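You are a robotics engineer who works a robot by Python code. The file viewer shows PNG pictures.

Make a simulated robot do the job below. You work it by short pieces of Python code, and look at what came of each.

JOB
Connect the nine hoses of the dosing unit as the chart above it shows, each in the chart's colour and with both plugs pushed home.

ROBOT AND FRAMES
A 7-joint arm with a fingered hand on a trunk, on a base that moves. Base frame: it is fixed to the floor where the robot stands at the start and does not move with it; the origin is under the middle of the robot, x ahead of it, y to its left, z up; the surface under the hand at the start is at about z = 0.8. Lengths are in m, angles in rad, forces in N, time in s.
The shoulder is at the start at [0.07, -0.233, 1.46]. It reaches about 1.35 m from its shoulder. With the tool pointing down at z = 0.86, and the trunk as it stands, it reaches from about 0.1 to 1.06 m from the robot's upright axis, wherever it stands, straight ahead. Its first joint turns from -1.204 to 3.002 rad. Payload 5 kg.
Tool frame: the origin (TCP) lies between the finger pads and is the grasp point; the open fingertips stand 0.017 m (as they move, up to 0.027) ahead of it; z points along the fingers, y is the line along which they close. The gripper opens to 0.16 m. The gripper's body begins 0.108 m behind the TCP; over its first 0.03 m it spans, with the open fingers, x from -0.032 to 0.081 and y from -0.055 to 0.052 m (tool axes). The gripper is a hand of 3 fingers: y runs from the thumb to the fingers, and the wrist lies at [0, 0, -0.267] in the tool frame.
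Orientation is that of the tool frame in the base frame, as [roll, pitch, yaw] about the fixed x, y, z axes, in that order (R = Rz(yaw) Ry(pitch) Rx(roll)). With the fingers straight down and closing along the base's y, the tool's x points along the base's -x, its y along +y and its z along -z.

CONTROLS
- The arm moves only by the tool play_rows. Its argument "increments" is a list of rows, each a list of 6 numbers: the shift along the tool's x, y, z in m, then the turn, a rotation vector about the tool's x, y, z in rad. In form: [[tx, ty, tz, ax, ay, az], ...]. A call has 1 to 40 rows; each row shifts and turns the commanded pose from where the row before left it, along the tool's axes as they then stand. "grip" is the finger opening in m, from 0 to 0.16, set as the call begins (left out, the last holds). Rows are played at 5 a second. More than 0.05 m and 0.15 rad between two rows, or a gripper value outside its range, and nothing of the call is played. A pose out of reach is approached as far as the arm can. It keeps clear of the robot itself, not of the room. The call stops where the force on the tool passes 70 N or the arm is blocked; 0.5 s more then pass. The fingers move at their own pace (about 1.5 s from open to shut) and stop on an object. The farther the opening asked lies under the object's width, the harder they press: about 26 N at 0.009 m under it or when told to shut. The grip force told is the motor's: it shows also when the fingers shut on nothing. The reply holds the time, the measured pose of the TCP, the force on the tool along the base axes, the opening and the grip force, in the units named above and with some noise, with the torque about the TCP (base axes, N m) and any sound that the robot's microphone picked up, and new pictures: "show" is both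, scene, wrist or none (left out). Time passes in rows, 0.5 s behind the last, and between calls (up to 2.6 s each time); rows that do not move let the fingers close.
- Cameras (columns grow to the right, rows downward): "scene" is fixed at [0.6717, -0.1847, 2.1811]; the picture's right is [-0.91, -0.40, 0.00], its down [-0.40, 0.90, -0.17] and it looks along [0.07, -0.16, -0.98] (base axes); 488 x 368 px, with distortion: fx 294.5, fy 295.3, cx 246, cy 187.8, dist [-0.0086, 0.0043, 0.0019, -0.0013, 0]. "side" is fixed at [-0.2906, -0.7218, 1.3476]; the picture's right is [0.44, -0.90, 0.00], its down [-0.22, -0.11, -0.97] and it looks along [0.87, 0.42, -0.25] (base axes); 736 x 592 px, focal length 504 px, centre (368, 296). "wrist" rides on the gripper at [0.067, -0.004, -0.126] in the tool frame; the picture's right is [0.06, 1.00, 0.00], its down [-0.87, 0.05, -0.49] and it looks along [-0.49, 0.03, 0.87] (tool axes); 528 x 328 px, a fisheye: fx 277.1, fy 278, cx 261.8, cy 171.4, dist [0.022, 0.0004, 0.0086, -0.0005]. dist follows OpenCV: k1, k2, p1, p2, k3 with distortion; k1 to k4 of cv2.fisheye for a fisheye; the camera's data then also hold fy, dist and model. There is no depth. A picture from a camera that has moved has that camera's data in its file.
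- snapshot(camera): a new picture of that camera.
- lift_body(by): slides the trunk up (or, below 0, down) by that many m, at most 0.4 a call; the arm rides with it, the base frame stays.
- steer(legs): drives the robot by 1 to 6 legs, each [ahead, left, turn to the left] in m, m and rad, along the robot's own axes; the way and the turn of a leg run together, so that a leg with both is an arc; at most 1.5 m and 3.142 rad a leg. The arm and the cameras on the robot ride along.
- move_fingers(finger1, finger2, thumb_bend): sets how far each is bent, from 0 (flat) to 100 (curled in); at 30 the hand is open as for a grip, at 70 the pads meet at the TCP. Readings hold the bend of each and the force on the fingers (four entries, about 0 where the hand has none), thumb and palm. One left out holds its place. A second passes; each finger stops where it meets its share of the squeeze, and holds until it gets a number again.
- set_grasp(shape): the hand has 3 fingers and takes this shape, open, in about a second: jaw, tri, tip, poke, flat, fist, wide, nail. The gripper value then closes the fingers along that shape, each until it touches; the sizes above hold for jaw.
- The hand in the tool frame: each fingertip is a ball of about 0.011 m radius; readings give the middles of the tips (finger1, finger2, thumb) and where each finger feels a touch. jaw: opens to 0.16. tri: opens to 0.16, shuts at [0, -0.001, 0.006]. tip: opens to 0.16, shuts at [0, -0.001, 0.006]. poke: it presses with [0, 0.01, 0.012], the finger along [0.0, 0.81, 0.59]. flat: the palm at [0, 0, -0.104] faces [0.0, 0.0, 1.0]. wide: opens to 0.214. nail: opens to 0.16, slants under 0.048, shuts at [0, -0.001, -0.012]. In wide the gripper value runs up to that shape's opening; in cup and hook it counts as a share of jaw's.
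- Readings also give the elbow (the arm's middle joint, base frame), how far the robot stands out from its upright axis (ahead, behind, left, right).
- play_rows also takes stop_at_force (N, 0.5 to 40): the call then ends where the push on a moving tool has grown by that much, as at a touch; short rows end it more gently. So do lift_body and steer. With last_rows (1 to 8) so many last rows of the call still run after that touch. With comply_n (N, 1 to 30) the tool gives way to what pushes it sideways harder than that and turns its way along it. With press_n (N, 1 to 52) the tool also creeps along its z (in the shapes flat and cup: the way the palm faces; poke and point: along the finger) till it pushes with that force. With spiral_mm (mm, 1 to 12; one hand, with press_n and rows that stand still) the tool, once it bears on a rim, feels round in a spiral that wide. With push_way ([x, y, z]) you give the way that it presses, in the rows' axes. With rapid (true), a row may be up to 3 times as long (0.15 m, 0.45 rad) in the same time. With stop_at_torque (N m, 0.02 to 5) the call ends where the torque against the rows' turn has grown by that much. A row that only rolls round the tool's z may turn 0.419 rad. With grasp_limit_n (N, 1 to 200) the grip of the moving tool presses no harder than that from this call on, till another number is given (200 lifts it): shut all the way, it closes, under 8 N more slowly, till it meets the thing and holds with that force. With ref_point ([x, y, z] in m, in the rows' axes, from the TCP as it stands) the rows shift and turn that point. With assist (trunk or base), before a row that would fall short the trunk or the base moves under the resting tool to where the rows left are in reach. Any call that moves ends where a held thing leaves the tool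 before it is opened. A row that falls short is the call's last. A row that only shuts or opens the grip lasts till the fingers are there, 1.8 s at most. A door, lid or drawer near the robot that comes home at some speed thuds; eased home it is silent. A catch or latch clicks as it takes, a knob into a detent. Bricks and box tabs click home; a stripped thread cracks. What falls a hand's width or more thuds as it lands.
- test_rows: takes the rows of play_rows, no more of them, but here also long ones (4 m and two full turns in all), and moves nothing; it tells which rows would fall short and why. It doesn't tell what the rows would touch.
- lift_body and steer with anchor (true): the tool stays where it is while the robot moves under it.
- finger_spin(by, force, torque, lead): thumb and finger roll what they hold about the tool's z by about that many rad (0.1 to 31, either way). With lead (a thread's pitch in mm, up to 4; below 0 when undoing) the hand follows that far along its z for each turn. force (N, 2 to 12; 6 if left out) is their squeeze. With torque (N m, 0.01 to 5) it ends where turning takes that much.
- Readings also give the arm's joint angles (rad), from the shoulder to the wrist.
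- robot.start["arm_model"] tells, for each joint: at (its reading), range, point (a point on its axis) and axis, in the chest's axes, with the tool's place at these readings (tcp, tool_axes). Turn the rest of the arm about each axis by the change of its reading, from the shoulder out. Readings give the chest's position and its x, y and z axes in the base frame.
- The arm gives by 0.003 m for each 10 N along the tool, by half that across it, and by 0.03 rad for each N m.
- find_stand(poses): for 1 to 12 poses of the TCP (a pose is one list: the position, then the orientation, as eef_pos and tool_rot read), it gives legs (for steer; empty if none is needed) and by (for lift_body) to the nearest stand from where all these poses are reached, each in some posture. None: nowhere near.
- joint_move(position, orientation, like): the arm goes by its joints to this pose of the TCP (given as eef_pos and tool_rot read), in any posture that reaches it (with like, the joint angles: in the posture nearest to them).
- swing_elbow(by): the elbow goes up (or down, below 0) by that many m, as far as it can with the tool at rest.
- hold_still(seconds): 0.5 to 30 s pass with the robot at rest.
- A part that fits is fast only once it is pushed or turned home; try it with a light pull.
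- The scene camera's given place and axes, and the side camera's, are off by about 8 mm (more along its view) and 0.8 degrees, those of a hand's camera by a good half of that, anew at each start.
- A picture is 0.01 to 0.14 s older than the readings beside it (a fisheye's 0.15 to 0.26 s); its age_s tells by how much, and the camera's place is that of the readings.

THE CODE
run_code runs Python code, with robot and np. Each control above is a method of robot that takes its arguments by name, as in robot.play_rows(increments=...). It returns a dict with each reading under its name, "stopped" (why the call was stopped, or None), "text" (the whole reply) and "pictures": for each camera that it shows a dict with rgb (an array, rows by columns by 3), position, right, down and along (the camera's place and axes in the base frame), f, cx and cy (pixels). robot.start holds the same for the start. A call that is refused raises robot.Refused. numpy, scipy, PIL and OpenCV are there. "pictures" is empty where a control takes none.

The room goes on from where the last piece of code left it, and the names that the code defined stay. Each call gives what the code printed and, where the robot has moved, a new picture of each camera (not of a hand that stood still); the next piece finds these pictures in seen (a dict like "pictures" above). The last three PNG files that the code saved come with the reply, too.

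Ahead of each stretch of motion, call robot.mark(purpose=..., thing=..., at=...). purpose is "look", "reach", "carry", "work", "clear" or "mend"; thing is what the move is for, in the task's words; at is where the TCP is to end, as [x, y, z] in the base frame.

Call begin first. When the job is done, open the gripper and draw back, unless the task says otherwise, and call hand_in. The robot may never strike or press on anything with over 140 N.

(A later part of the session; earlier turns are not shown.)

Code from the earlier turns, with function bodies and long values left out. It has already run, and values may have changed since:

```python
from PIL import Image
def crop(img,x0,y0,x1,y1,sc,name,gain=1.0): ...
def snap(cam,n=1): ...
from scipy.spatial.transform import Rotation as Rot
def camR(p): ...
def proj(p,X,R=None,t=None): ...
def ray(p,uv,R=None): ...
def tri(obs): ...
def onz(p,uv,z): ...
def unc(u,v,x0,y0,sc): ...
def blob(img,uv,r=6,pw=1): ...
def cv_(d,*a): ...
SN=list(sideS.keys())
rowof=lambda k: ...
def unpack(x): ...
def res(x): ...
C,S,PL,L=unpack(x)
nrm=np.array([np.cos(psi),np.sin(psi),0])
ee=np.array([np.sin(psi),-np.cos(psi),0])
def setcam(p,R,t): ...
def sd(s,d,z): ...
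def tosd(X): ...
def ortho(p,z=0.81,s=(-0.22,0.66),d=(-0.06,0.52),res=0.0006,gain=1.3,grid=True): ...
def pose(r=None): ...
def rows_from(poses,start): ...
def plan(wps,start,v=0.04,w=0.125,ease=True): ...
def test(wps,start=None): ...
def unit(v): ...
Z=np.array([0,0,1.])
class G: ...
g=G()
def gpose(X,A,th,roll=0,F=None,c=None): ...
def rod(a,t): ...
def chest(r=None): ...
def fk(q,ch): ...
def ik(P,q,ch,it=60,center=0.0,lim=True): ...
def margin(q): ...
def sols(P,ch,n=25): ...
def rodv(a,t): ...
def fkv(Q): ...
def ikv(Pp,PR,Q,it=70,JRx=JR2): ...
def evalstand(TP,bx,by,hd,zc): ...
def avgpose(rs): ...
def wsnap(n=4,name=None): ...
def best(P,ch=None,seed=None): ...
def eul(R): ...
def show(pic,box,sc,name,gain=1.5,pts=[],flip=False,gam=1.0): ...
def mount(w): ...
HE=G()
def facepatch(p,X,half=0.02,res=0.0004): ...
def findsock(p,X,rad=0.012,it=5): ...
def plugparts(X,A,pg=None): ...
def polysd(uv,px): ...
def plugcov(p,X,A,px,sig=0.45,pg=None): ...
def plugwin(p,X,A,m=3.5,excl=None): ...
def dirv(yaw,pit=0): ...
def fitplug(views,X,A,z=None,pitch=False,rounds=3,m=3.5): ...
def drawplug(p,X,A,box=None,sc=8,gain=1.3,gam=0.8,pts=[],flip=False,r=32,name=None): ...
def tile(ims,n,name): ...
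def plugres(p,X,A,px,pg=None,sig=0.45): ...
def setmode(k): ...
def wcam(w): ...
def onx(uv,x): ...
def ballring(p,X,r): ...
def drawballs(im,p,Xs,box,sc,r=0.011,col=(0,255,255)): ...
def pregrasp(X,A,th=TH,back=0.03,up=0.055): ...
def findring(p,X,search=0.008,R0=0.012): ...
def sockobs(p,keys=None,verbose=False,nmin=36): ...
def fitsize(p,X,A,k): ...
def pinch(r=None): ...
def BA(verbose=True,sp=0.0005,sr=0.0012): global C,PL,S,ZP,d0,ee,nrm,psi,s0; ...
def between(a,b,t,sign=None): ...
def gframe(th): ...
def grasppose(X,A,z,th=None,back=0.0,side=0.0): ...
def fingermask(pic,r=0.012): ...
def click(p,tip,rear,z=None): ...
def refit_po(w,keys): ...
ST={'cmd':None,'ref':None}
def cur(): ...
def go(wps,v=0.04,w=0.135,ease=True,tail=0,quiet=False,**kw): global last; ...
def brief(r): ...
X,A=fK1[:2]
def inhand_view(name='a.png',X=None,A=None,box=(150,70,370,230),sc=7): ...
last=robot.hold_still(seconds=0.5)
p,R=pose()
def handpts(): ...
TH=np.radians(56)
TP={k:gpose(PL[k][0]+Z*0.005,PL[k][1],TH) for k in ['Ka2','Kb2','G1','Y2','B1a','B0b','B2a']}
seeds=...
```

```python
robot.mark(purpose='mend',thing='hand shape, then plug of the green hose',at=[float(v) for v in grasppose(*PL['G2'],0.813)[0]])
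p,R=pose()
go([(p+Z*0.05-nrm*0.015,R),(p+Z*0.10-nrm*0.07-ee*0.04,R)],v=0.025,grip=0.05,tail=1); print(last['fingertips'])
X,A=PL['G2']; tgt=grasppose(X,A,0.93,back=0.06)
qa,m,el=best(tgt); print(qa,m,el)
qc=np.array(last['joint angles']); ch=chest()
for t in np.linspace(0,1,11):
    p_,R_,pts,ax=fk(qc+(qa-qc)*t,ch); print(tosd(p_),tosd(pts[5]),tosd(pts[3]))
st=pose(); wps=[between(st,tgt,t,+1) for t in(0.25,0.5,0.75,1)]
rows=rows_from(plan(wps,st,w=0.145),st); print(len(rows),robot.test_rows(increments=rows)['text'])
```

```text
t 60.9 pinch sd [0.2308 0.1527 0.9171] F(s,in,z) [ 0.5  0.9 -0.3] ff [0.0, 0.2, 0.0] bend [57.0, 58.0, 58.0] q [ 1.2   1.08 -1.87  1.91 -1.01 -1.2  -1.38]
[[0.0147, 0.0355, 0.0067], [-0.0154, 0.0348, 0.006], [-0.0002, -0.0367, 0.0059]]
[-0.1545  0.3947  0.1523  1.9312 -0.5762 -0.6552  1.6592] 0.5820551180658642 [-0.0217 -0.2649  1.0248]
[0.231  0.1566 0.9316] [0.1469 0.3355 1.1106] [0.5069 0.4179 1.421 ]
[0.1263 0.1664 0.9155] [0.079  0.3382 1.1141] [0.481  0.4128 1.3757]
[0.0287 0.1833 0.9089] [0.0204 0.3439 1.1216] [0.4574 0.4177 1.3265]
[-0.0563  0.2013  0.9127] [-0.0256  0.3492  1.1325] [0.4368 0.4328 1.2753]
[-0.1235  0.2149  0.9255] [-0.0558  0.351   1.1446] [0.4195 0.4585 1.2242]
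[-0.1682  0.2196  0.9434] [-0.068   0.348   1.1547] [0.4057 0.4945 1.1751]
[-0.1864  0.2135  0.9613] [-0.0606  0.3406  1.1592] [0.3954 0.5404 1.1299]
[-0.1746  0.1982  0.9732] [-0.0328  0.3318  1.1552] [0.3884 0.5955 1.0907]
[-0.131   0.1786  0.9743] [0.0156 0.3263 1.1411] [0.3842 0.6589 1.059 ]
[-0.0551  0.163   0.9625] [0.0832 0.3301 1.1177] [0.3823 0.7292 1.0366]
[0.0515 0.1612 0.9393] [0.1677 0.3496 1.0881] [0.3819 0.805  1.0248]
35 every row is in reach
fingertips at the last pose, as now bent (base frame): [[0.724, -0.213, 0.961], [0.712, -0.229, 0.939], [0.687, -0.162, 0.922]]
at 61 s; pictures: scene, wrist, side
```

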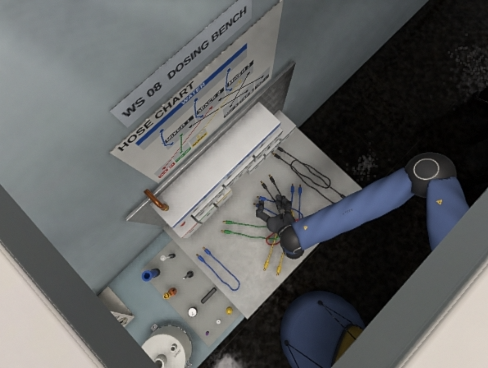

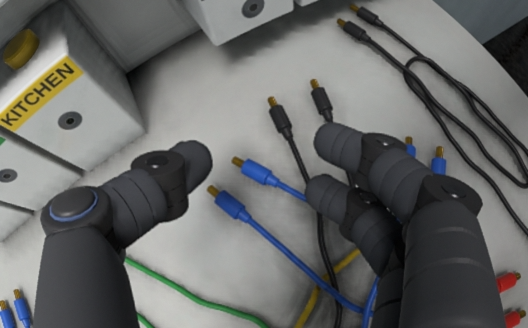

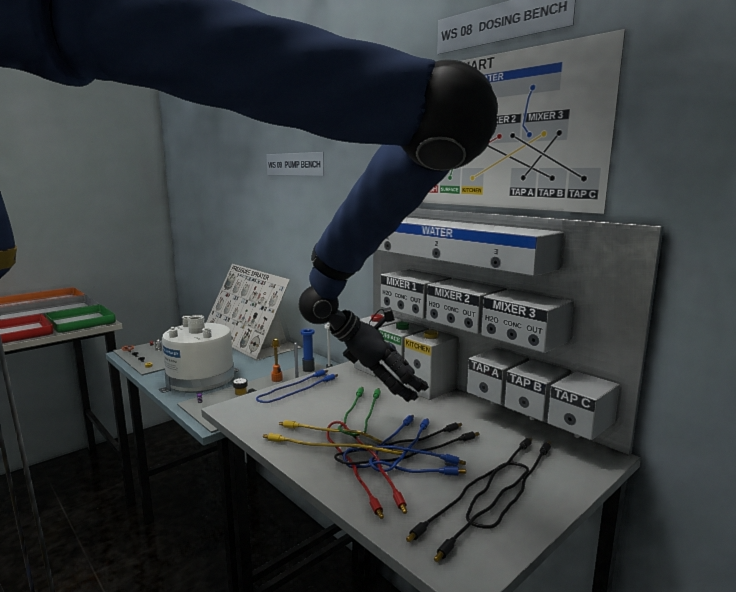

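```python
X,A=PL['G2']
robot.mark(purpose='reach',thing='plug of the green hose for SURFACE',at=[float(v) for v in grasppose(X,A,0.813)[0]])
st=cur(); pre=grasppose(X,A,0.855,back=0.045)
wps=[between(st,tgt,t,+1) for t in(0.25,0.5,0.75)]+[pre]
ps=plan(wps,st,w=0.148); rows=rows_from(ps+[grasppose(X,A,0.813),gpose(S['SURF']-nrm*0.05,nrm,TH),gpose(S['SURF']-nrm*0.017,nrm,TH)],st); tr=robot.test_rows(increments=rows[:40]); print(len(rows),tr['text'])
if 'every row' in tr['text']:
    go(wps,w=0.148,tail=3,grip=0.022); print(last['fingertips'],last['elbow'])
    w=wsnap(4,'G2pre'); wc=wcam(w); setmode('G'); f=fitplug([wc],X,A,z=ZP); print(tosd(f[0]),tosd(X),f[1],A,f[2])
    drawplug(wc,f[0],f[1],box=(0,0,528,328),sc=3,name='a.png',pts=[S[k] for k in SN])
```

```text
38 every row is in reach
fingertips at the last pose, as now bent (base frame): [[0.856, -0.236, 0.916], [0.837, -0.242, 0.894], [0.857, -0.173, 0.876]]
t 68.6 pinch sd [0.0441 0.1466 0.8545] F(s,in,z) [-0.1 -0.1  0.3] ff [0.0, 0.1, 0.0] bend [65.0, 64.0, 65.0] q [ 0.57  1.1  -1.41  1.81  0.27 -0.52  2.28]
[[0.0155, 0.0206, 0.0063], [-0.0153, 0.0224, 0.0054], [-0.0001, -0.023, 0.0047]] [0.1798, -0.5263, 1.2995]
[0.0126 0.106  0.8083] [0.014  0.1062 0.8083] [0.9597 0.2811 0.    ] [0.9646 0.2638 0.    ] 0.5883691161030872
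at 69 s; pictures: scene, wrist, side, a.png
```

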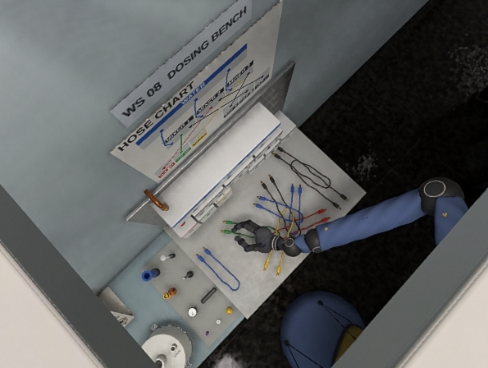

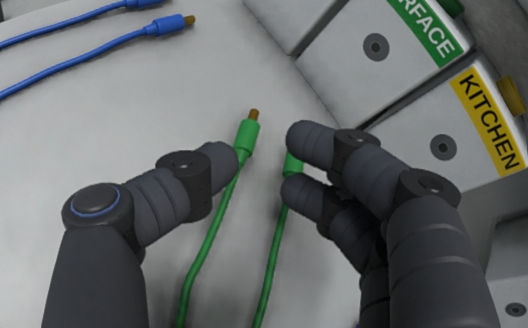

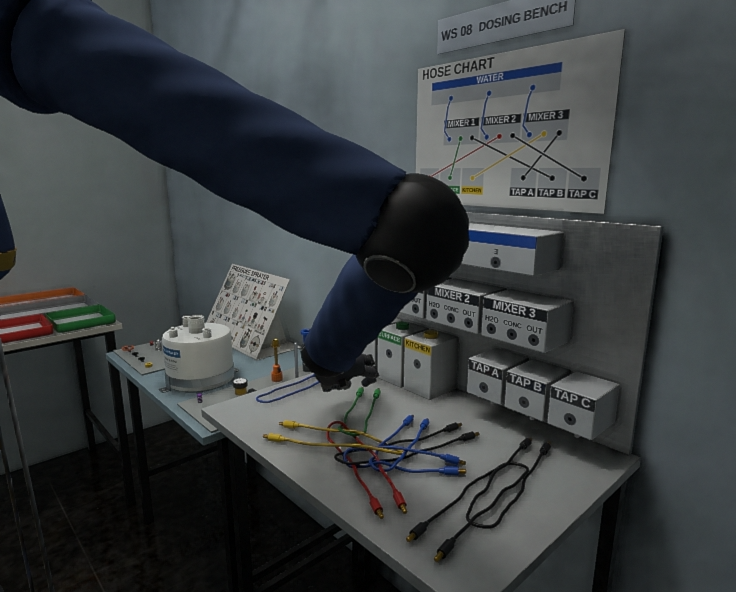

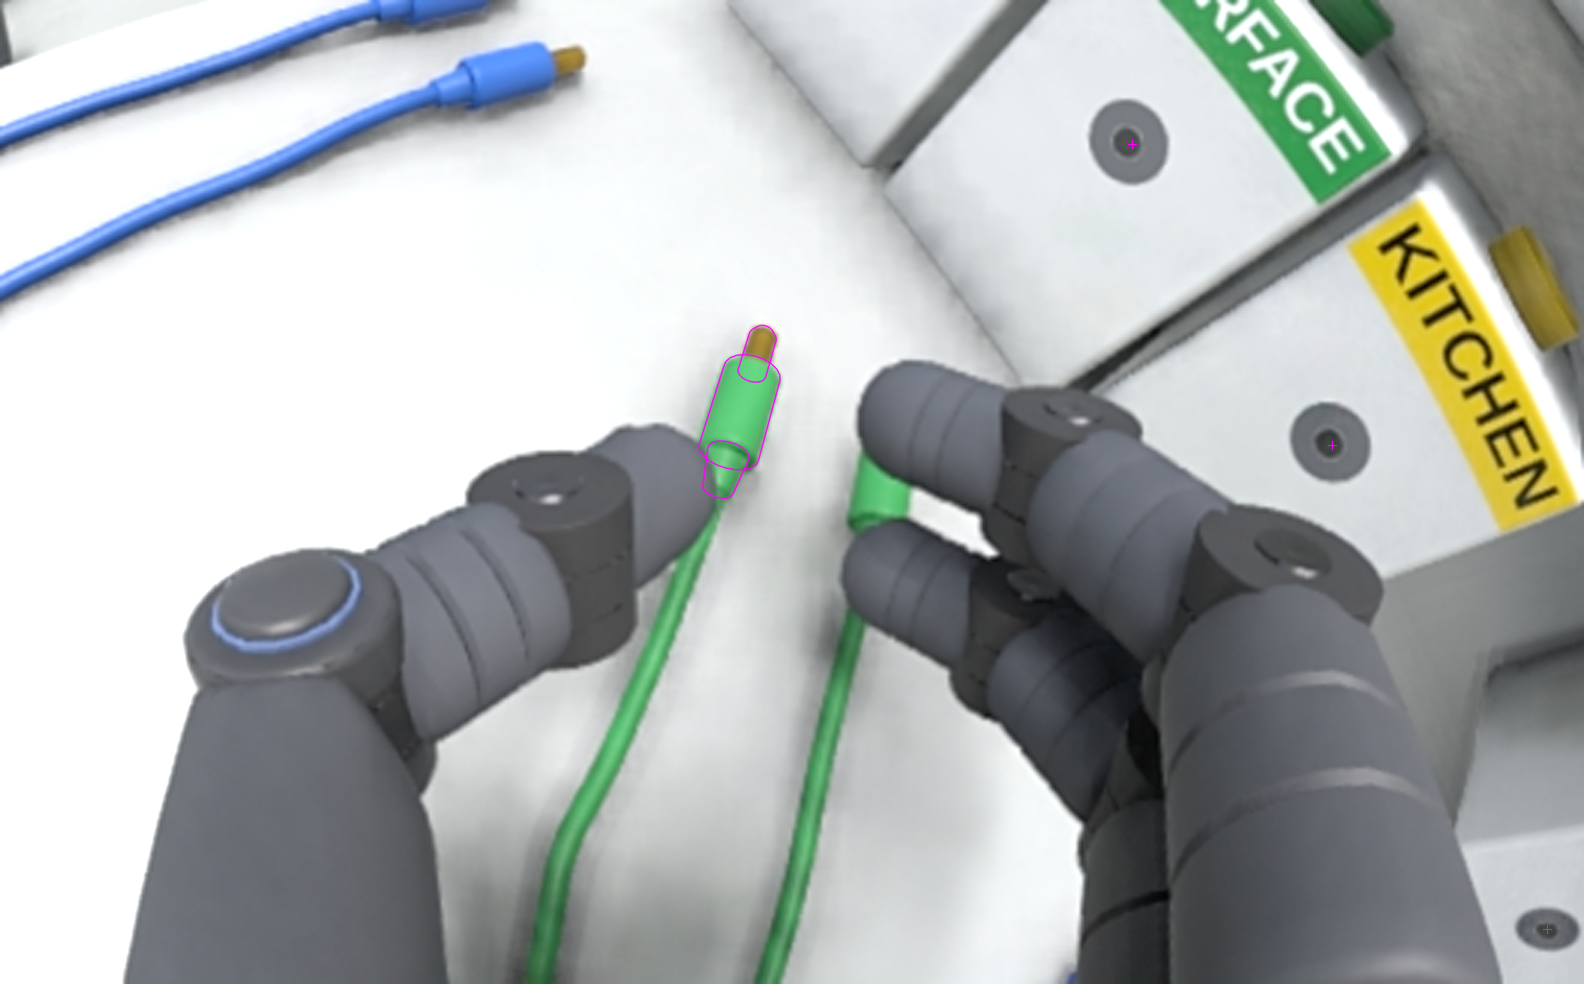

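```python
w['so']=sockobs(wc,['SURF','KIT','TA'],True); w['po']={'G2':proj(wc,np.array([f[0]-f[1]*0.012,f[0]+f[1]*0.022]))}
setmode('B'); fb=fitplug([wc],*PL['B0a'],z=ZP); w['po']['B0a']=proj(wc,np.array([fb[0]-fb[1]*0.012,fb[0]+fb[1]*0.022]))
BA(); wc=wcam(w); setmode('G'); f=fitplug([wc],*f[:2],z=ZP); X,A=f[:2]; print(tosd(X),A)
def descend(X,A,th=None,pre=0.0008,grip=0.013,zlow=0.806,zs=0.819):
    global last
    go([grasppose(X,A,zs+0.014,th,back=0.006),grasppose(X,A,zs,th)],v=0.02,quiet=True,grip=grip)
    st=cur(); rows=rows_from(plan([grasppose(X,A,zlow,th)],st,v=0.0022,ease=False),st)
    R=grasppose(X,A,0.8,th)[1]; rows.append([float(v) for v in np.r_[R.T@(-Z*pre),0,0,0]])
    last=robot.play_rows(increments=rows,stop_at_force=2.5,last_rows=1); ST['cmd']=None; brief(last)
    P=pinch(); print('rel',round((P-X)@A,4),round((P-X)@np.cross(Z,A),4),'z',round(P[2],4),last['fingertips'])
descend(X,A)
wc=inhand_view('a.png',X,A,box=(160,70,380,240))
```

```text
SURF True [-1.17 -0.   -0.69] 12.06 72 0.05
KIT True [-1.04  0.   -0.38] 12.03 72 0.03
TA True [-0.02  0.    0.09] 11.95 59 0.05
side [0.49, 0.88]; scene [0.64]; start [0.4, 0.33]; v1 [0.39, 0.39]; v2 [0.31, 0.46]; Ka2pre3 [0.12, 0.28]; v3 [0.36]; Ka2at [0.33]; Ka1pre [0.5]; G2pre [0.39, 0.49]; 
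[[ 0.0043  0.0036 -0.0032  0.0011  0.002  -0.0089]
 [-0.001  -0.0069  0.0066 -0.0036  0.0023  0.0051]
 [ 0.001  -0.0027  0.0035  0.0001  0.0021  0.0082]] 
sig [0.0015 0.0019 0.0015 0.0005 0.0005 0.0008] intr [ 0.1188 -0.2693 -0.0007]
psi -21.404963060215536 d [0.881  0.8812 0.8816 0.8814] 0.0005472805323048738 z [1.1714 1.0268 0.8848 0.8879] zp 0.8085288930204361 0.0005175157056575194
[[-1.0656 -0.1224  0.1055 -0.1644 -0.5499  0.2715]
 [ 0.0814 -2.2943  0.278   0.3838  0.8773  0.3508]
 [-0.7024  0.0876  0.9889  0.1346  0.1291 -1.8169]
 [ 0.1878 -0.4714 -0.298   0.1467  0.1021 -0.2492]
 [ 0.4825  0.0219  0.4411  0.2947  0.0278 -0.2548]
 [ 0.485  -0.2174 -0.2839 -1.038  -0.6756 -0.1208]
 [ 0.1148  0.005  -0.4083 -0.2494  0.3655 -0.0283]
 [ 0.8609 -0.304   0.4872  0.0145 -0.2712  0.1049]]
[0.0134 0.1057 0.8085] [0.9591 0.283  0.    ]
t 72.0 pinch sd [0.0177 0.1098 0.8138] F(s,in,z) [ 0.7 -0.5  1.6] ff [0.1, 0.0, 1.8] bend [67.0, 67.0, 67.0] q [ 0.6   1.   -1.42  1.66  0.26 -0.45  2.29]
  > touch: [-, -, [-0.0068, -0.0203, 0.0188]]
  > a touch in row 5; it went on from row 7
rel -0.0059 -0.0009 z 0.8138 [[0.0153, 0.0169, 0.0057], [-0.0146, 0.0171, 0.0057], [0.0005, -0.018, 0.0048]]
at 72 s; pictures: scene, wrist, side, a.png
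```

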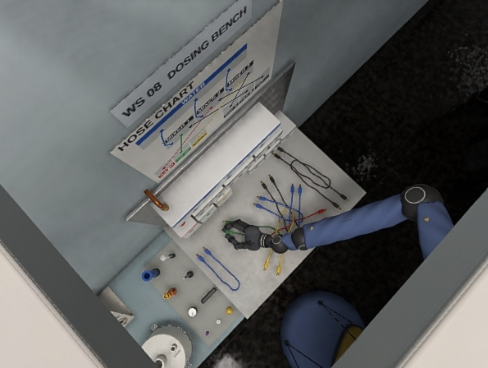

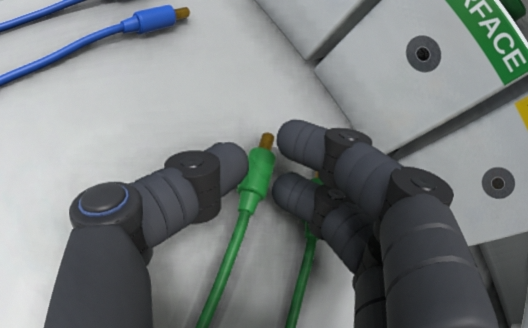

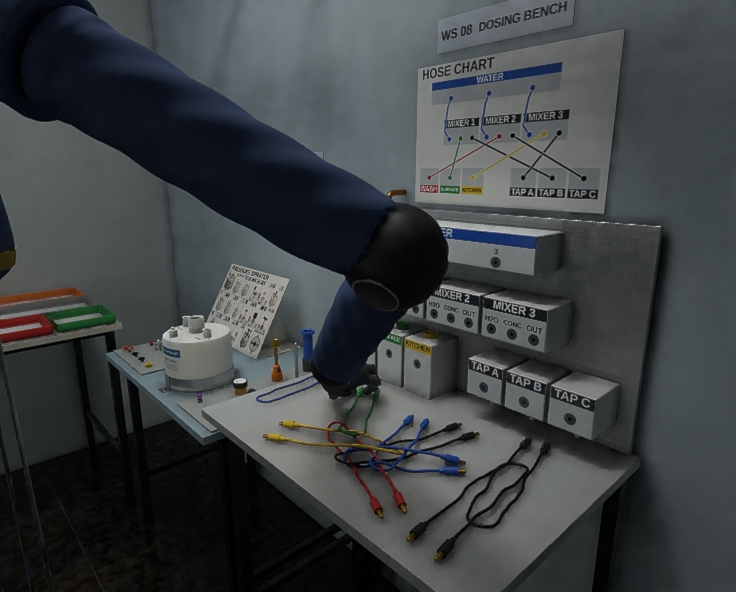

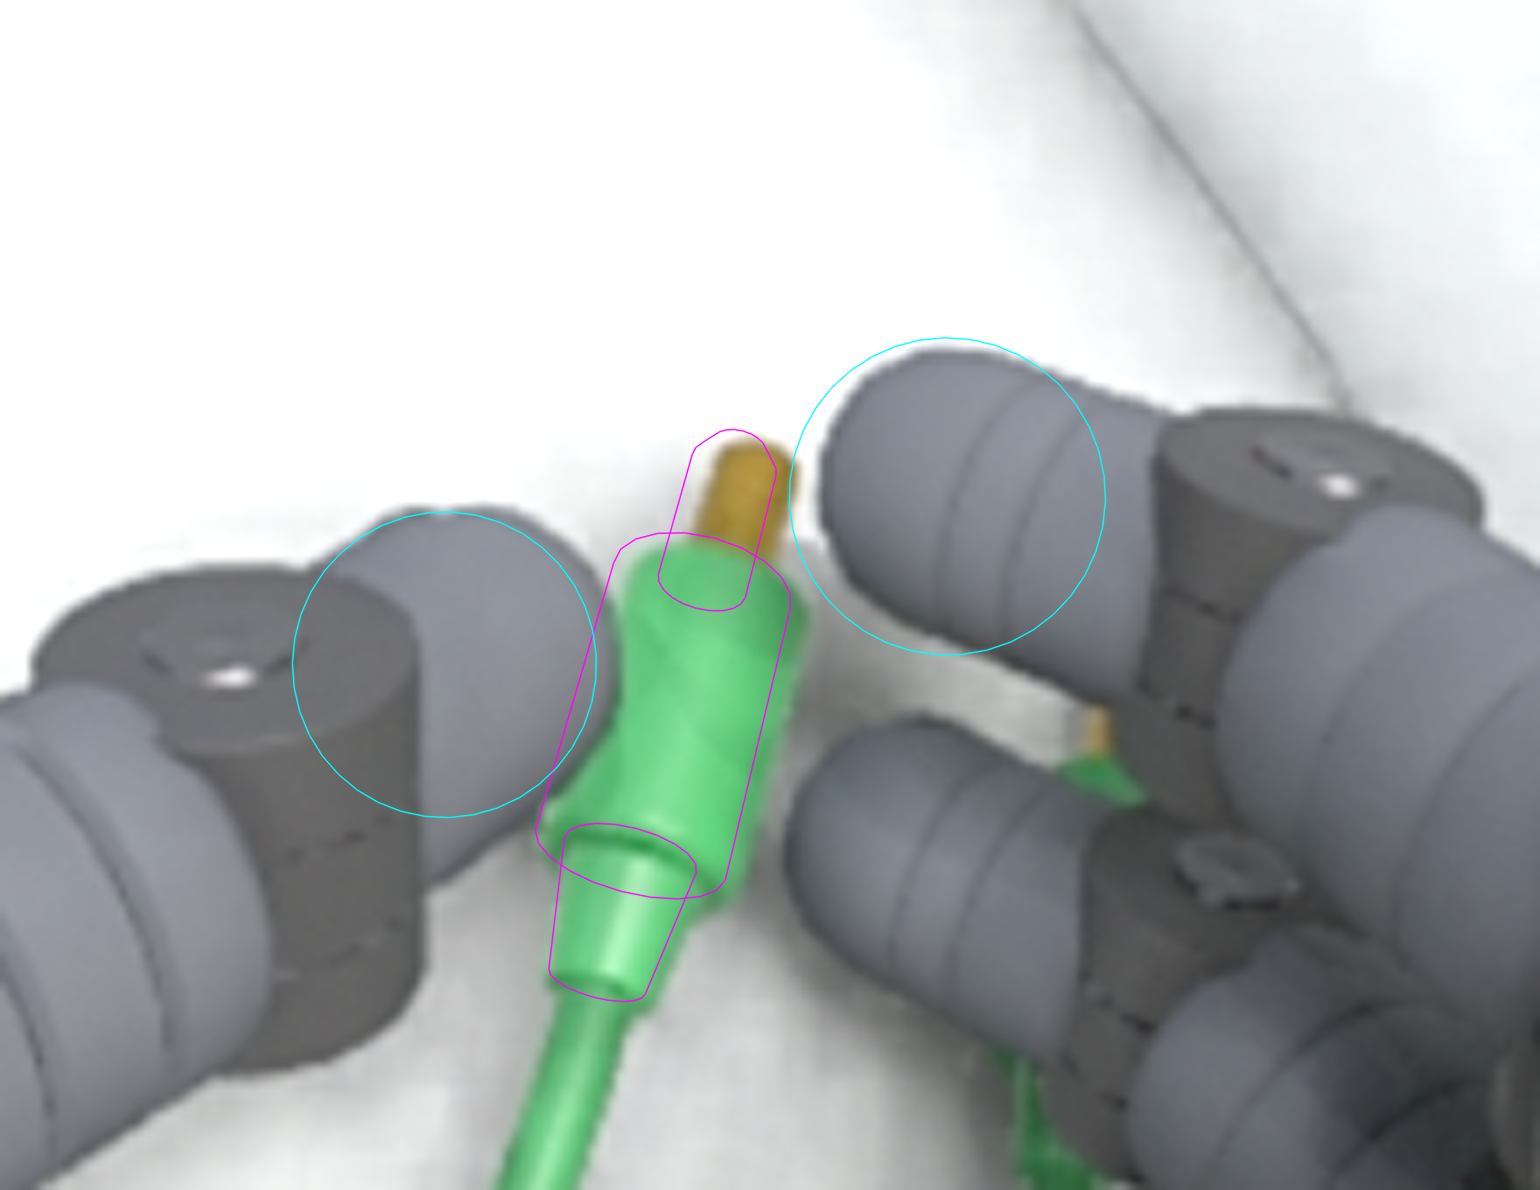

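```python
last=robot.move_fingers(finger1=63,finger2=72,thumb_bend=70); brief(last); print(last['fingertips'])
wc=inhand_view('a.png',X,A,box=(160,70,380,240))
```

```text
t 73.3 pinch sd [0.018  0.1107 0.8144] F(s,in,z) [-0.3  0.2  1.8] ff [0.1, 8.1, 6.1] bend [63.0, 70.0, 67.0] q [ 0.6   1.   -1.42  1.66  0.26 -0.45  2.29]
  > touch: [-, [-0.0136, 0.0037, 0.0061], [-0.0071, -0.0101, 0.0055]]
[[0.0151, 0.0237, 0.0068], [-0.0151, 0.0097, 0.0055], [-0.0008, -0.0158, 0.0042]]
at 73 s; pictures: scene, wrist, side, a.png
```

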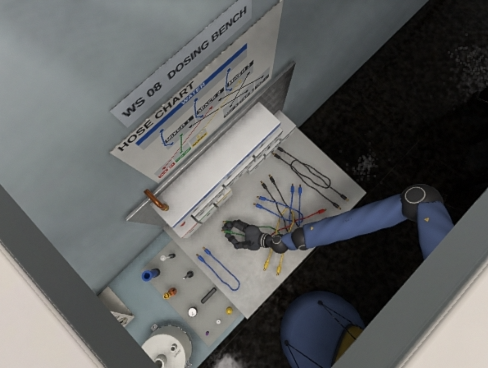

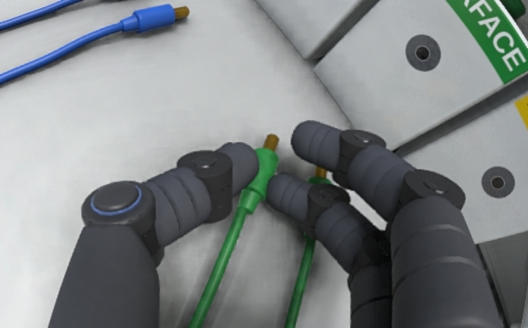

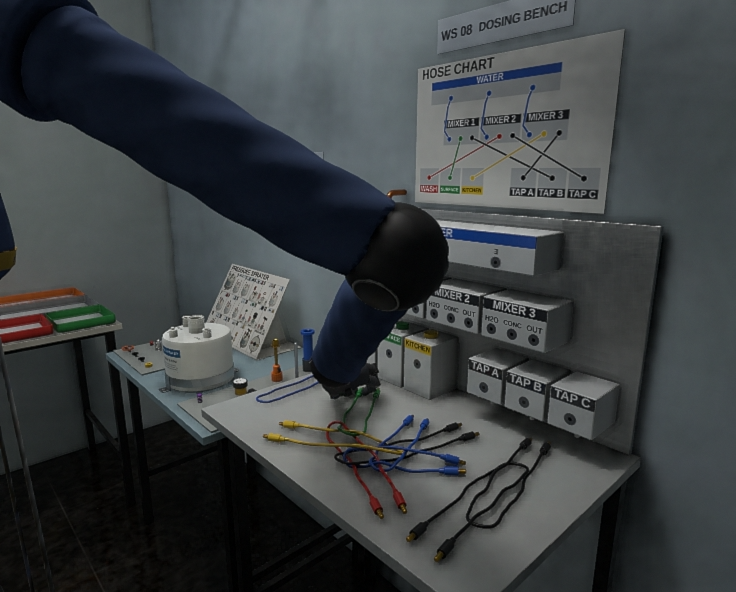

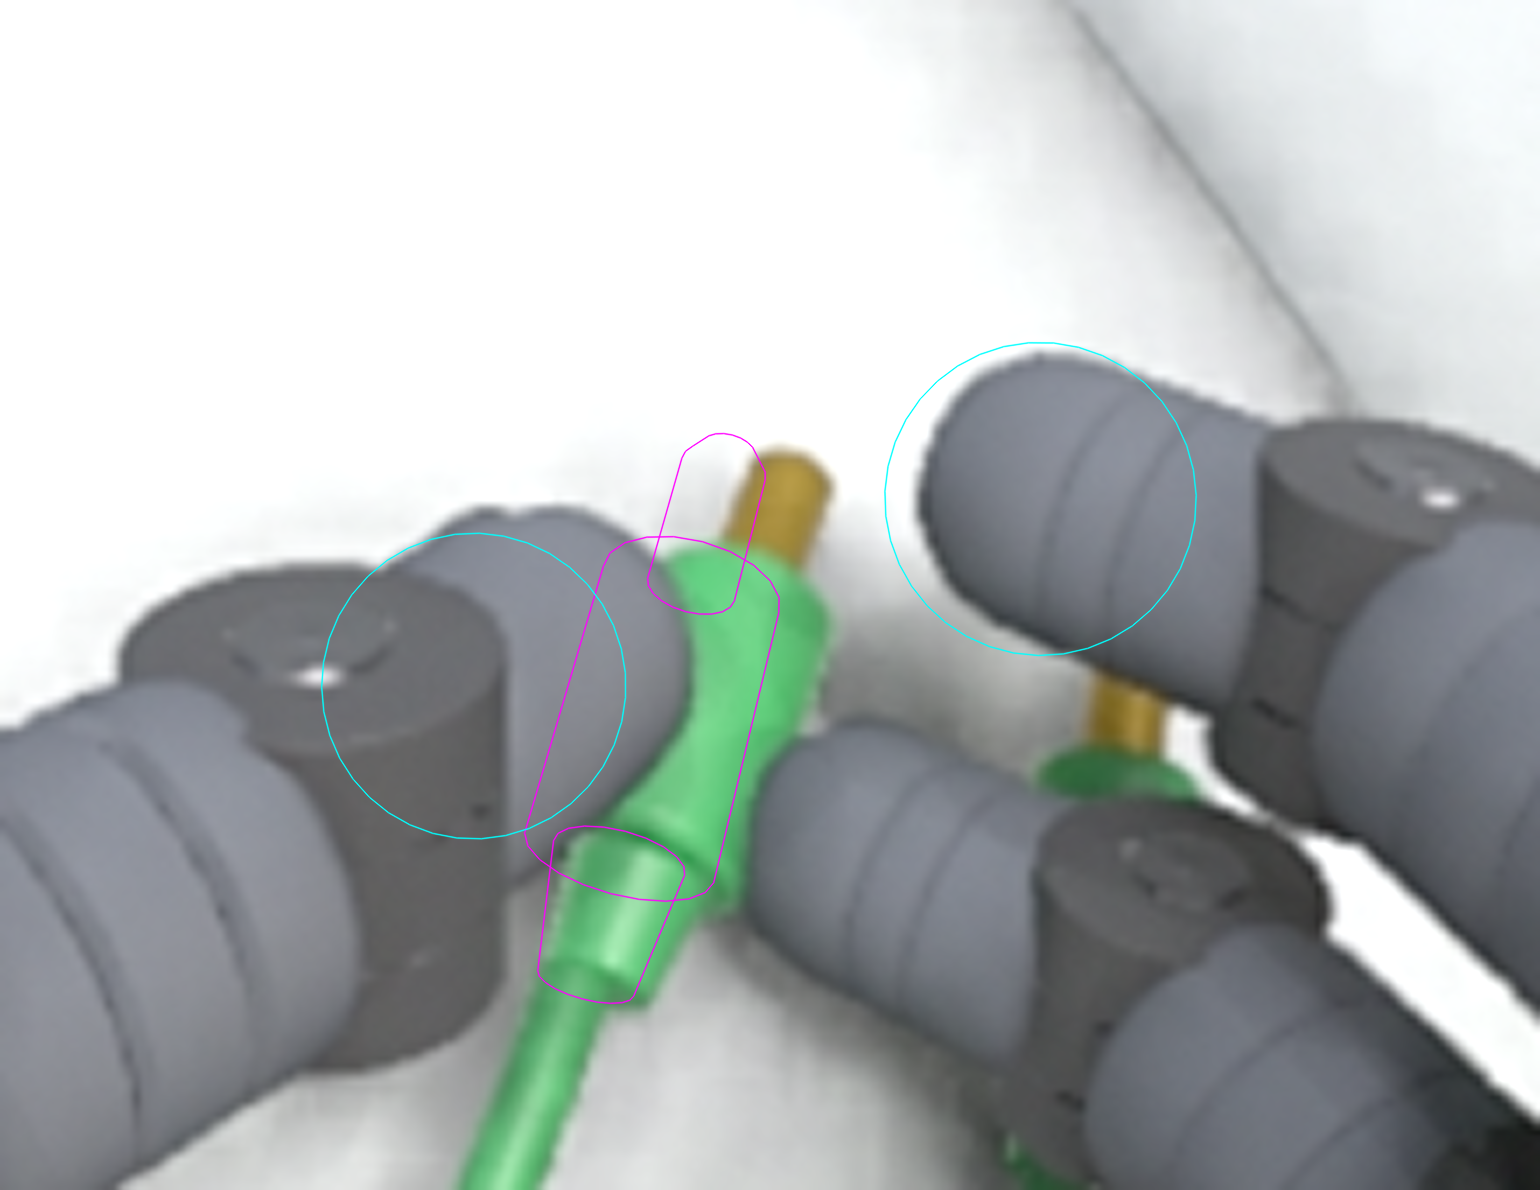

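```python
robot.mark(purpose='carry',thing='green hose plug to SURFACE',at=[float(v) for v in gpose(S['SURF']-nrm*0.018,nrm,TH)[0]])
p,R=pose()
go([(p+Z*0.03,R)],v=0.008,tail=3); print(last['fingertips'],last['finger_force'])
wc=inhand_view('a.png',X+Z*0.03,A,box=(160,70,380,240))
```

```text
t 74.5 pinch sd [0.0159 0.1107 0.8285] F(s,in,z) [-0.3  0.2  0. ] ff [0.0, 0.1, 0.0] bend [63.0, 72.0, 70.0] q [ 0.6   1.01 -1.41  1.69  0.24 -0.47  2.29]
  > stopped in row 5: the held thing left the tool; the commanded pose is now the measured one
[[0.0151, 0.0237, 0.0068], [-0.0155, 0.0048, 0.0026], [-0.0006, -0.0124, 0.0047]] 0.2
at 74 s; pictures: scene, wrist, side, a.png
```

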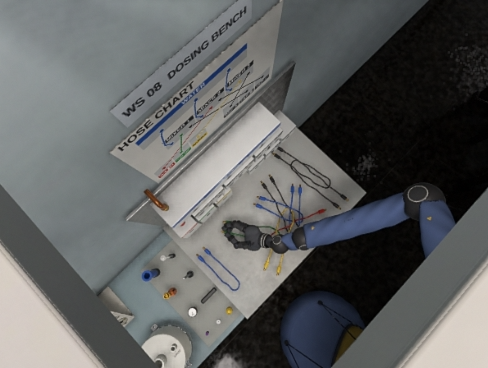

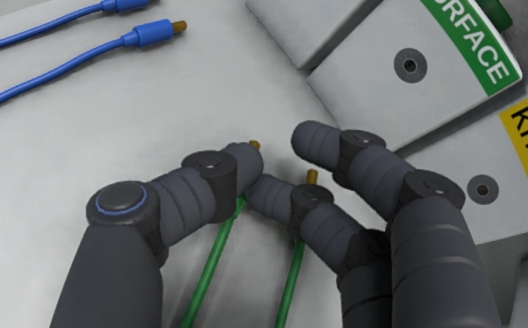

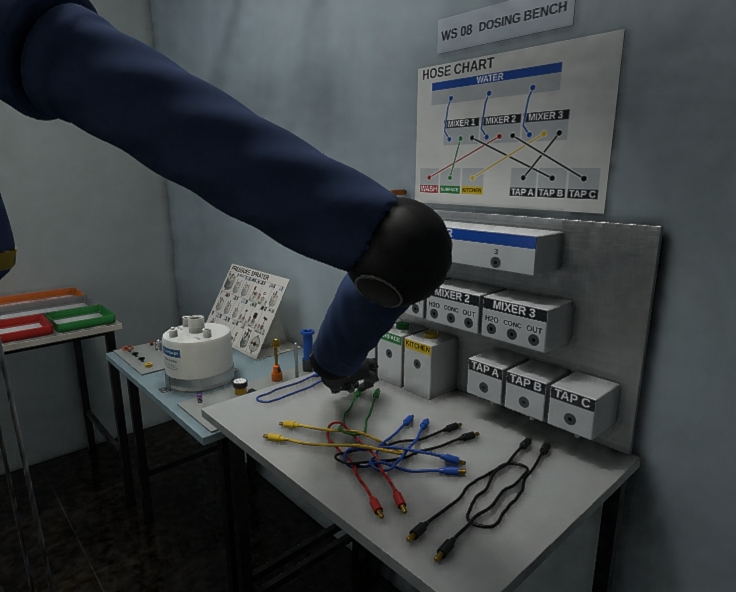

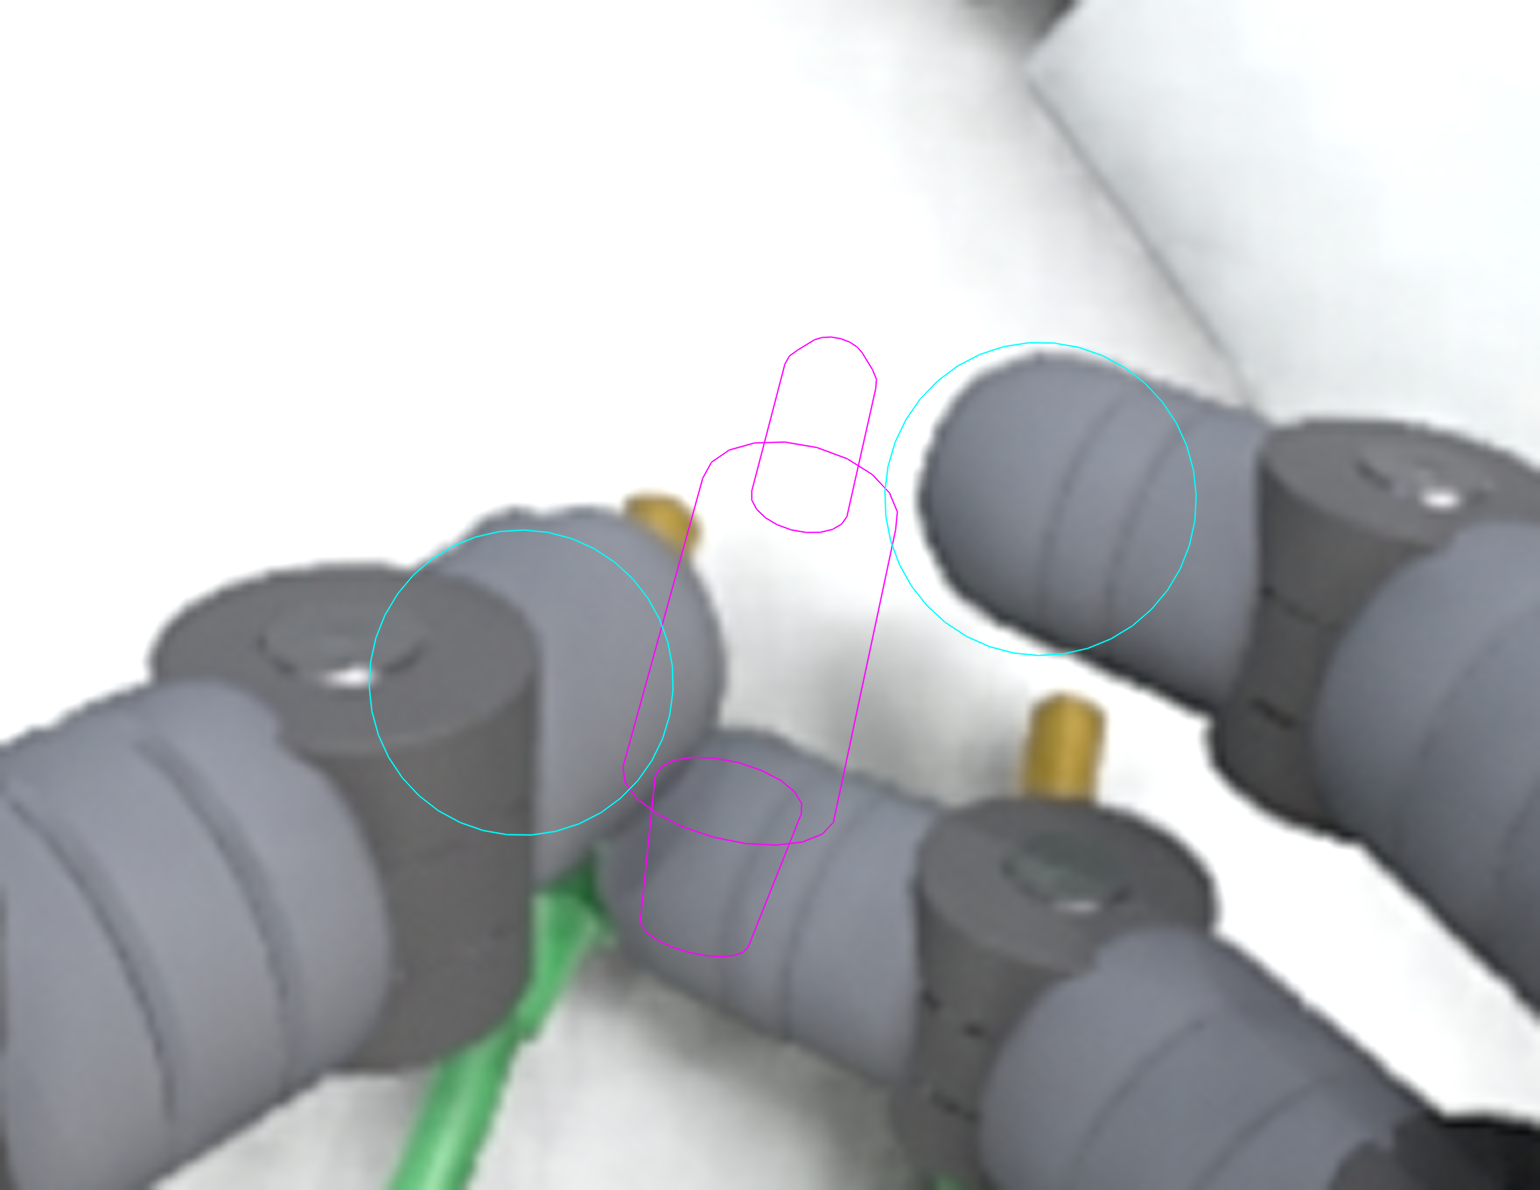

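```python
g.T=np.array([0,-0.036,-0.002]); g.Fc=np.array([0.015,-0.008,-0.004]); g.c=(g.T+g.Fc)/2; g.u=unit(g.Fc-g.T); g.yaw=np.radians(3)
def handpts():
    T=g.T; F1=g.Fc
    return dict(tT=(T,0.011),tN1=(T+[-0.0065,0.0073,0.0116],0),tN2=(T+[0.0065,0.0073,0.0116],0),tD=(T+[0,-0.023,-0.005],0.0115),tP=(np.array([0,-0.066,-0.053]),0.015),
      fT=(F1,0.0095),fN1=(F1+[-0.0056,-0.0067,0.0097],0),fN2=(F1+[0.0056,-0.0067,0.0097],0),fD=(F1+[0,0.0235,-0.004],0.0105),fP=(np.array([0.015,0.045,-0.054]),0.013),
      cT=(np.array([-0.015,-0.025,-0.053]),0.0095),cD=(np.array([-0.015,-0.003,-0.037]),0.0105),cP=(np.array([-0.015,0.03,-0.055]),0.013),
      palm=(np.array([0,0,-0.125]),0.035),cam=(np.array([0.075,0,-0.125]),0.015),wrist=(np.array([0,0,-0.267]),0.048))
for th in(22,28,34):
    F=gframe(np.radians(th)); print(th,{k:tuple(int(round(x)) for x in (F.T@(v-g.c)+np.array([r,0,-r]))*1000) for k,(v,r) in handpts().items()})
TH=np.radians(28)
sA=np.array([1.1,1.1,-1.9,1.7,-0.5,-1.0,-2.0]); sB=np.array([0.0,0.8,-0.2,1.7,0.1,-0.8,2.3])
TP={k:gpose(PL[k][0]+Z*0.005,PL[k][1],TH) for k in ['Ka2','Kb2','G1','Y2','B1a','B0b','B2a','R1','Kc1']}
TP.update({k:gpose(S[k]-nrm*0.017,nrm,TH) for k in ['TC','WASH','M1H','M3O','W1','W3']})
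for k,P in TP.items():
    q,m,el=best(P,seed=sA); q2,m2,el2=best(P,seed=sB); print(k,q.round(2),round(m,2),'|',q2.round(2),round(m2,2),el2.round(2))
```

```text
22 {'tT': (10, 16, -11), 'tN1': (-5, 13, -14), 'tN2': (6, 7, -10), 'tD': (17, 36, -2), 'tP': (6, 39, 39), 'fT': (10, -16, -10), 'fN1': (2, -7, -9), 'fN2': (12, -11, -6), 'fD': (1, -37, -12), 'fP': (-24, -68, 21), 'cT': (-27, 8, 31), 'cD': (-28, -10, 10), 'cP': (-45, -41, 16), 'palm': (-25, -27, 71), 'cam': (19, -59, 113), 'wrist': (-64, -38, 189)}
28 {'tT': (10, 16, -11), 'tN1': (-3, 13, -15), 'tN2': (7, 8, -10), 'tD': (16, 36, -1), 'tP': (1, 38, 38), 'fT': (10, -16, -10), 'fN1': (3, -7, -9), 'fN2': (12, -11, -5), 'fD': (1, -37, -13), 'fP': (-28, -68, 17), 'cT': (-31, 8, 27), 'cD': (-30, -10, 6), 'cP': (-47, -42, 10), 'palm': (-35, -27, 64), 'cam': (6, -59, 113), 'wrist': (-88, -40, 176)}
34 {'tT': (10, 16, -11), 'tN1': (-2, 13, -15), 'tN2': (8, 8, -9), 'tD': (15, 36, 0), 'tP': (-5, 38, 36), 'fT': (10, -16, -10), 'fN1': (4, -7, -9), 'fN2': (13, -11, -3), 'fD': (2, -37, -14), 'fP': (-31, -68, 12), 'cT': (-35, 8, 22), 'cD': (-32, -10, 1), 'cP': (-49, -42, 3), 'palm': (-45, -28, 56), 'cam': (-7, -60, 111), 'wrist': (-111, -41, 160)}
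Ka2 [ 0.74  1.24 -1.43  1.58 -0.46 -0.52 -2.05] 0.93 | [ 0.16  0.03  0.77  1.59 -0.26 -1.26  2.07] 0.34 [ 0.14 -0.09  0.99]
Kb2 [ 0.95  1.23 -1.72  1.12 -0.32  0.12 -2.53] 0.47 | [ 0.37  0.4   0.94  1.03 -0.9  -1.13  2.05] 0.47 [ 0.22 -0.29  1.08]
G1 [ 1.11  0.98 -1.81  1.47 -0.42 -0.17 -2.63] 0.37 | [ 0.28  0.19  0.44  1.36 -1.19 -1.1   2.46] 0.28 [ 0.2  -0.16  1.02]
Y2 [ 1.65  0.74 -2.57  1.75 -0.13  0.36 -3.  ] -1.17 | [ 0.8   1.04 -1.42  1.69 -0.99  0.06  2.34] 0.47 [ 0.25 -0.51  1.32]
B1a [ 0.89  1.2  -1.63  1.61 -0.37 -0.29 -2.53] 0.47 | [ 0.15  0.16  0.69  1.52 -1.2  -1.15  2.53] 0.26 [ 0.13 -0.16  1.  ]
B0b [ 0.98  0.65 -1.55  1.49 -0.74 -0.77 -1.89] 0.72 | [ 0.2  -0.04 -0.07  1.52  0.38 -1.22  2.01] 0.36 [ 0.17 -0.02  1.  ]
B2a [ 0.72  1.2  -1.38  1.69 -0.9  -0.83 -1.1 ] 0.56 | [ 0.08  0.04  0.45  1.68  0.99 -1.21  1.83] 0.39 [ 0.1  -0.08  0.98]
R1 [ 1.24  1.03 -2.14  1.8  -1.28 -0.44  0.52] 0.19 | [ 1.13 -0.4   1.99  1.85  0.74 -0.19  1.51] 0.0 [0.49 0.14 1.3 ]
Kc1 [ 1.16  1.17 -1.98  1.45 -1.23  0.11  0.96] 0.23 | [ 1.16  1.17 -1.98  1.45 -1.23  0.11  0.96] 0.23 [ 0.24 -0.55  1.43]
TC [ 0.9   1.36 -1.53  1.29 -0.45 -0.03 -2.41] 0.6 | [ 0.41  0.32  1.07  1.24 -0.84 -1.33  2.1 ] 0.27 [ 0.24 -0.25  1.07]
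WASH [ 1.09  0.73 -1.53  1.44 -0.82 -0.65 -1.89] 0.64 | [ 0.34 -0.03  0.06  1.48  0.41 -1.3   1.88] 0.3 [ 0.24 -0.03  1.02]
M1H [ 1.31  0.93 -1.62  1.67 -0.98 -0.55 -1.76] 0.49 | [ 0.36  0.09  0.11  1.72  0.39 -1.59  1.86] 0.01 [ 0.25 -0.1   1.03]
M3O [ 1.04  1.44 -1.42  1.56 -0.72 -0.19 -2.3 ] 0.7 | [ 0.57  0.13  1.1   1.57 -0.63 -1.6   1.87] -0.14 [ 0.33 -0.15  1.09]
W1 [ 1.67  0.94 -1.84  1.77 -1.1  -0.39 -1.58] 0.36 | [ 0.49  0.18  0.04  1.85  0.33 -1.6   1.98] -0.53 [ 0.31 -0.15  1.07]
W3 [ 1.38  1.42 -1.48  1.73 -1.04 -0.27 -2.1 ] 0.43 | [ 0.59  0.11  0.8   1.81 -0.17 -1.6   1.7 ] -0.62 [ 0.35 -0.14  1.09]
at 74 s; pictures: none, as the robot has not moved
```

```python
X,A=PL['G1']
robot.mark(purpose='mend',thing='plug of the green hose for SURFACE',at=[float(v) for v in grasppose(X,A,0.813)[0]])
p,R=pose(); up1=(p+Z*0.05-nrm*0.02,R); tgt=grasppose(X,A,0.875,back=0.045)
rv=Rot.from_matrix(R.T@tgt[1]).as_rotvec(); print(rv)
mid=(p+Z*0.08-nrm*0.03,Rot.from_rotvec(np.cross(R[:,2],unit(R[:,2]+tgt[1][:,2]))).as_matrix()@R)
def rollpath(a,b,sign,n=6,lift=0.0):
    # swing the tool's z the short way, roll about it in the given sense
    za,zb=a[1][:,2],b[1][:,2]; ax=np.cross(za,zb); an=np.arctan2(np.linalg.norm(ax),za@zb); ax=unit(ax) if an>1e-6 else Z
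    M=(Rot.from_rotvec(ax*an).as_matrix()@a[1]).T@b[1]; ro=np.arctan2(M[1,0],M[0,0])
    if sign and np.sign(ro)!=sign: ro+=2*np.pi*sign
    return [(a[0]+(b[0]-a[0])*t+Z*lift*np.sin(np.pi*t),Rot.from_rotvec(ax*an*t).as_matrix()@a[1]@Rot.from_euler('z',ro*t).as_matrix()) for t in np.linspace(0,1,n+1)[1:]]
wps=[up1]+rollpath(up1,tgt,-1,lift=0.02)
st=cur(); rows=rows_from(plan(wps,st,w=0.148),st); tr=robot.test_rows(increments=rows[:40]); print(len(rows),tr['text'])
if 'every row' in tr['text']:
    go(wps,w=0.148,grip=0.07)
    last=robot.move_fingers(finger1=78,finger2=100,thumb_bend=50); print(last['time'],last['bend'],last['fingertips'])
    for i in range(2):
        last=robot.hold_still(seconds=1.0); print(last['time'],last['bend'],last['fingertips'],last['finger forces'])
```

```text
[ 0.1583 -0.5144  0.878 ]
41 every row is in reach
fingertips at the last pose, as now bent (base frame): [[0.731, -0.278, 0.858], [0.705, -0.253, 0.854], [0.721, -0.24, 0.863]]
t 83.5 pinch sd [0.0807 0.1208 0.8749] F(s,in,z) [ 0.  -0.1  0.4] ff [0.0, 0.0, 0.0] bend [53.0, 53.0, 52.0] q [ 1.39  1.07 -2.15  1.69 -0.35 -0.2  -2.51]
84.8 [76.0, 79.0, 50.0] [[0.0149, 0.0007, -0.004], [-0.0146, -0.0056, -0.0103], [0.0001, -0.0518, 0.0047]]
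85.8 [78.0, 94.0, 41.0] [[0.0147, -0.0057, -0.0058], [-0.0148, -0.0269, -0.0386], [-0.0008, -0.0468, 0.001]] [0.0, 0.1, 0.0, 0.0, 0.1, 0.0]
86.8 [78.0, 100.0, 45.0] [[0.0147, -0.0057, -0.0058], [-0.015, -0.0252, -0.0513], [0.0003, -0.0402, -0.0028]] [0.1, 0.0, 0.0, 0.1, 0.1, 0.0]
at 87 s; pictures: scene, wrist, side
```

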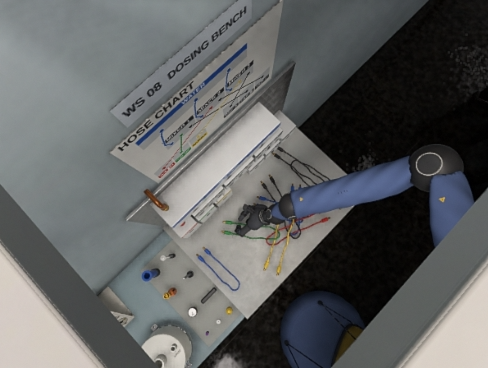

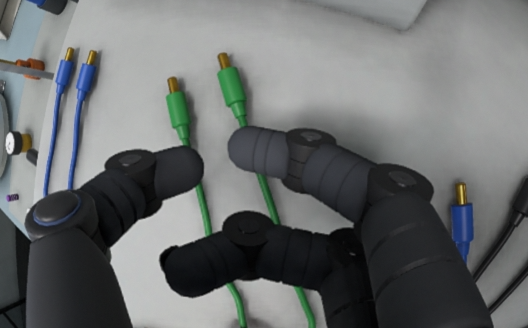

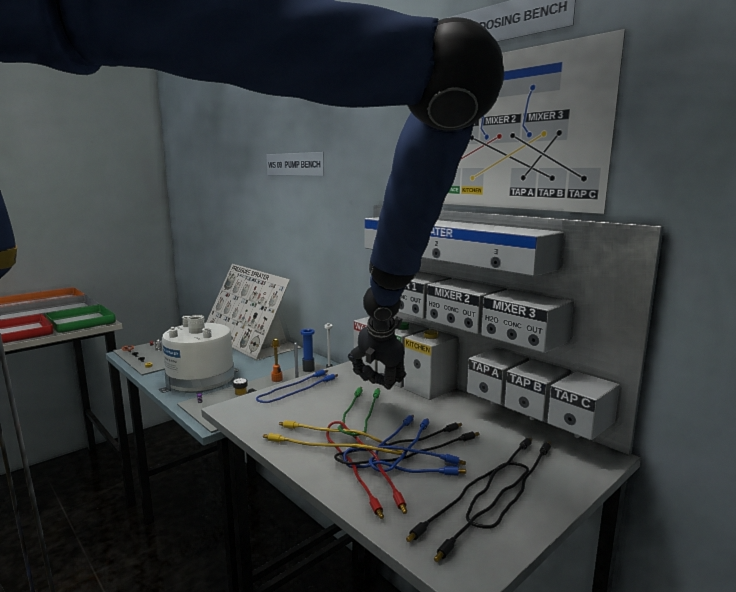

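```python
last=robot.move_fingers(thumb_bend=48); print(last['time'],last['bend'],last['fingertips'])
w=wsnap(4,'G1pre'); wc=wcam(w); tc=setcam(wc,HE.R,HE.t)
setmode('G'); f=fitplug([wc],*click(wc,(223,56),(235,100)),z=ZP); print(tosd(f[0]),tosd(X),f[1],A,f[2])
box=np.array([10,30,450,290]); im=drawplug(wc,f[0],f[1],box=box,sc=4,gam=0.55,gain=1.3).copy(); drawballs(im,tc,w['tips'],box,4); Image.fromarray(im).save('a.png')
```

```text
87.6 [78.0, 100.0, 44.0] [[0.0147, -0.0057, -0.0058], [-0.015, -0.0252, -0.0513], [0.0004, -0.0441, -0.0012]]
[0.0486 0.081  0.8085] [0.0491 0.0805 0.8085] [0.9626 0.271  0.    ] [0.9599 0.2805 0.    ] 0.3281485204691879
at 88 s; pictures: scene, wrist, side, a.png
```

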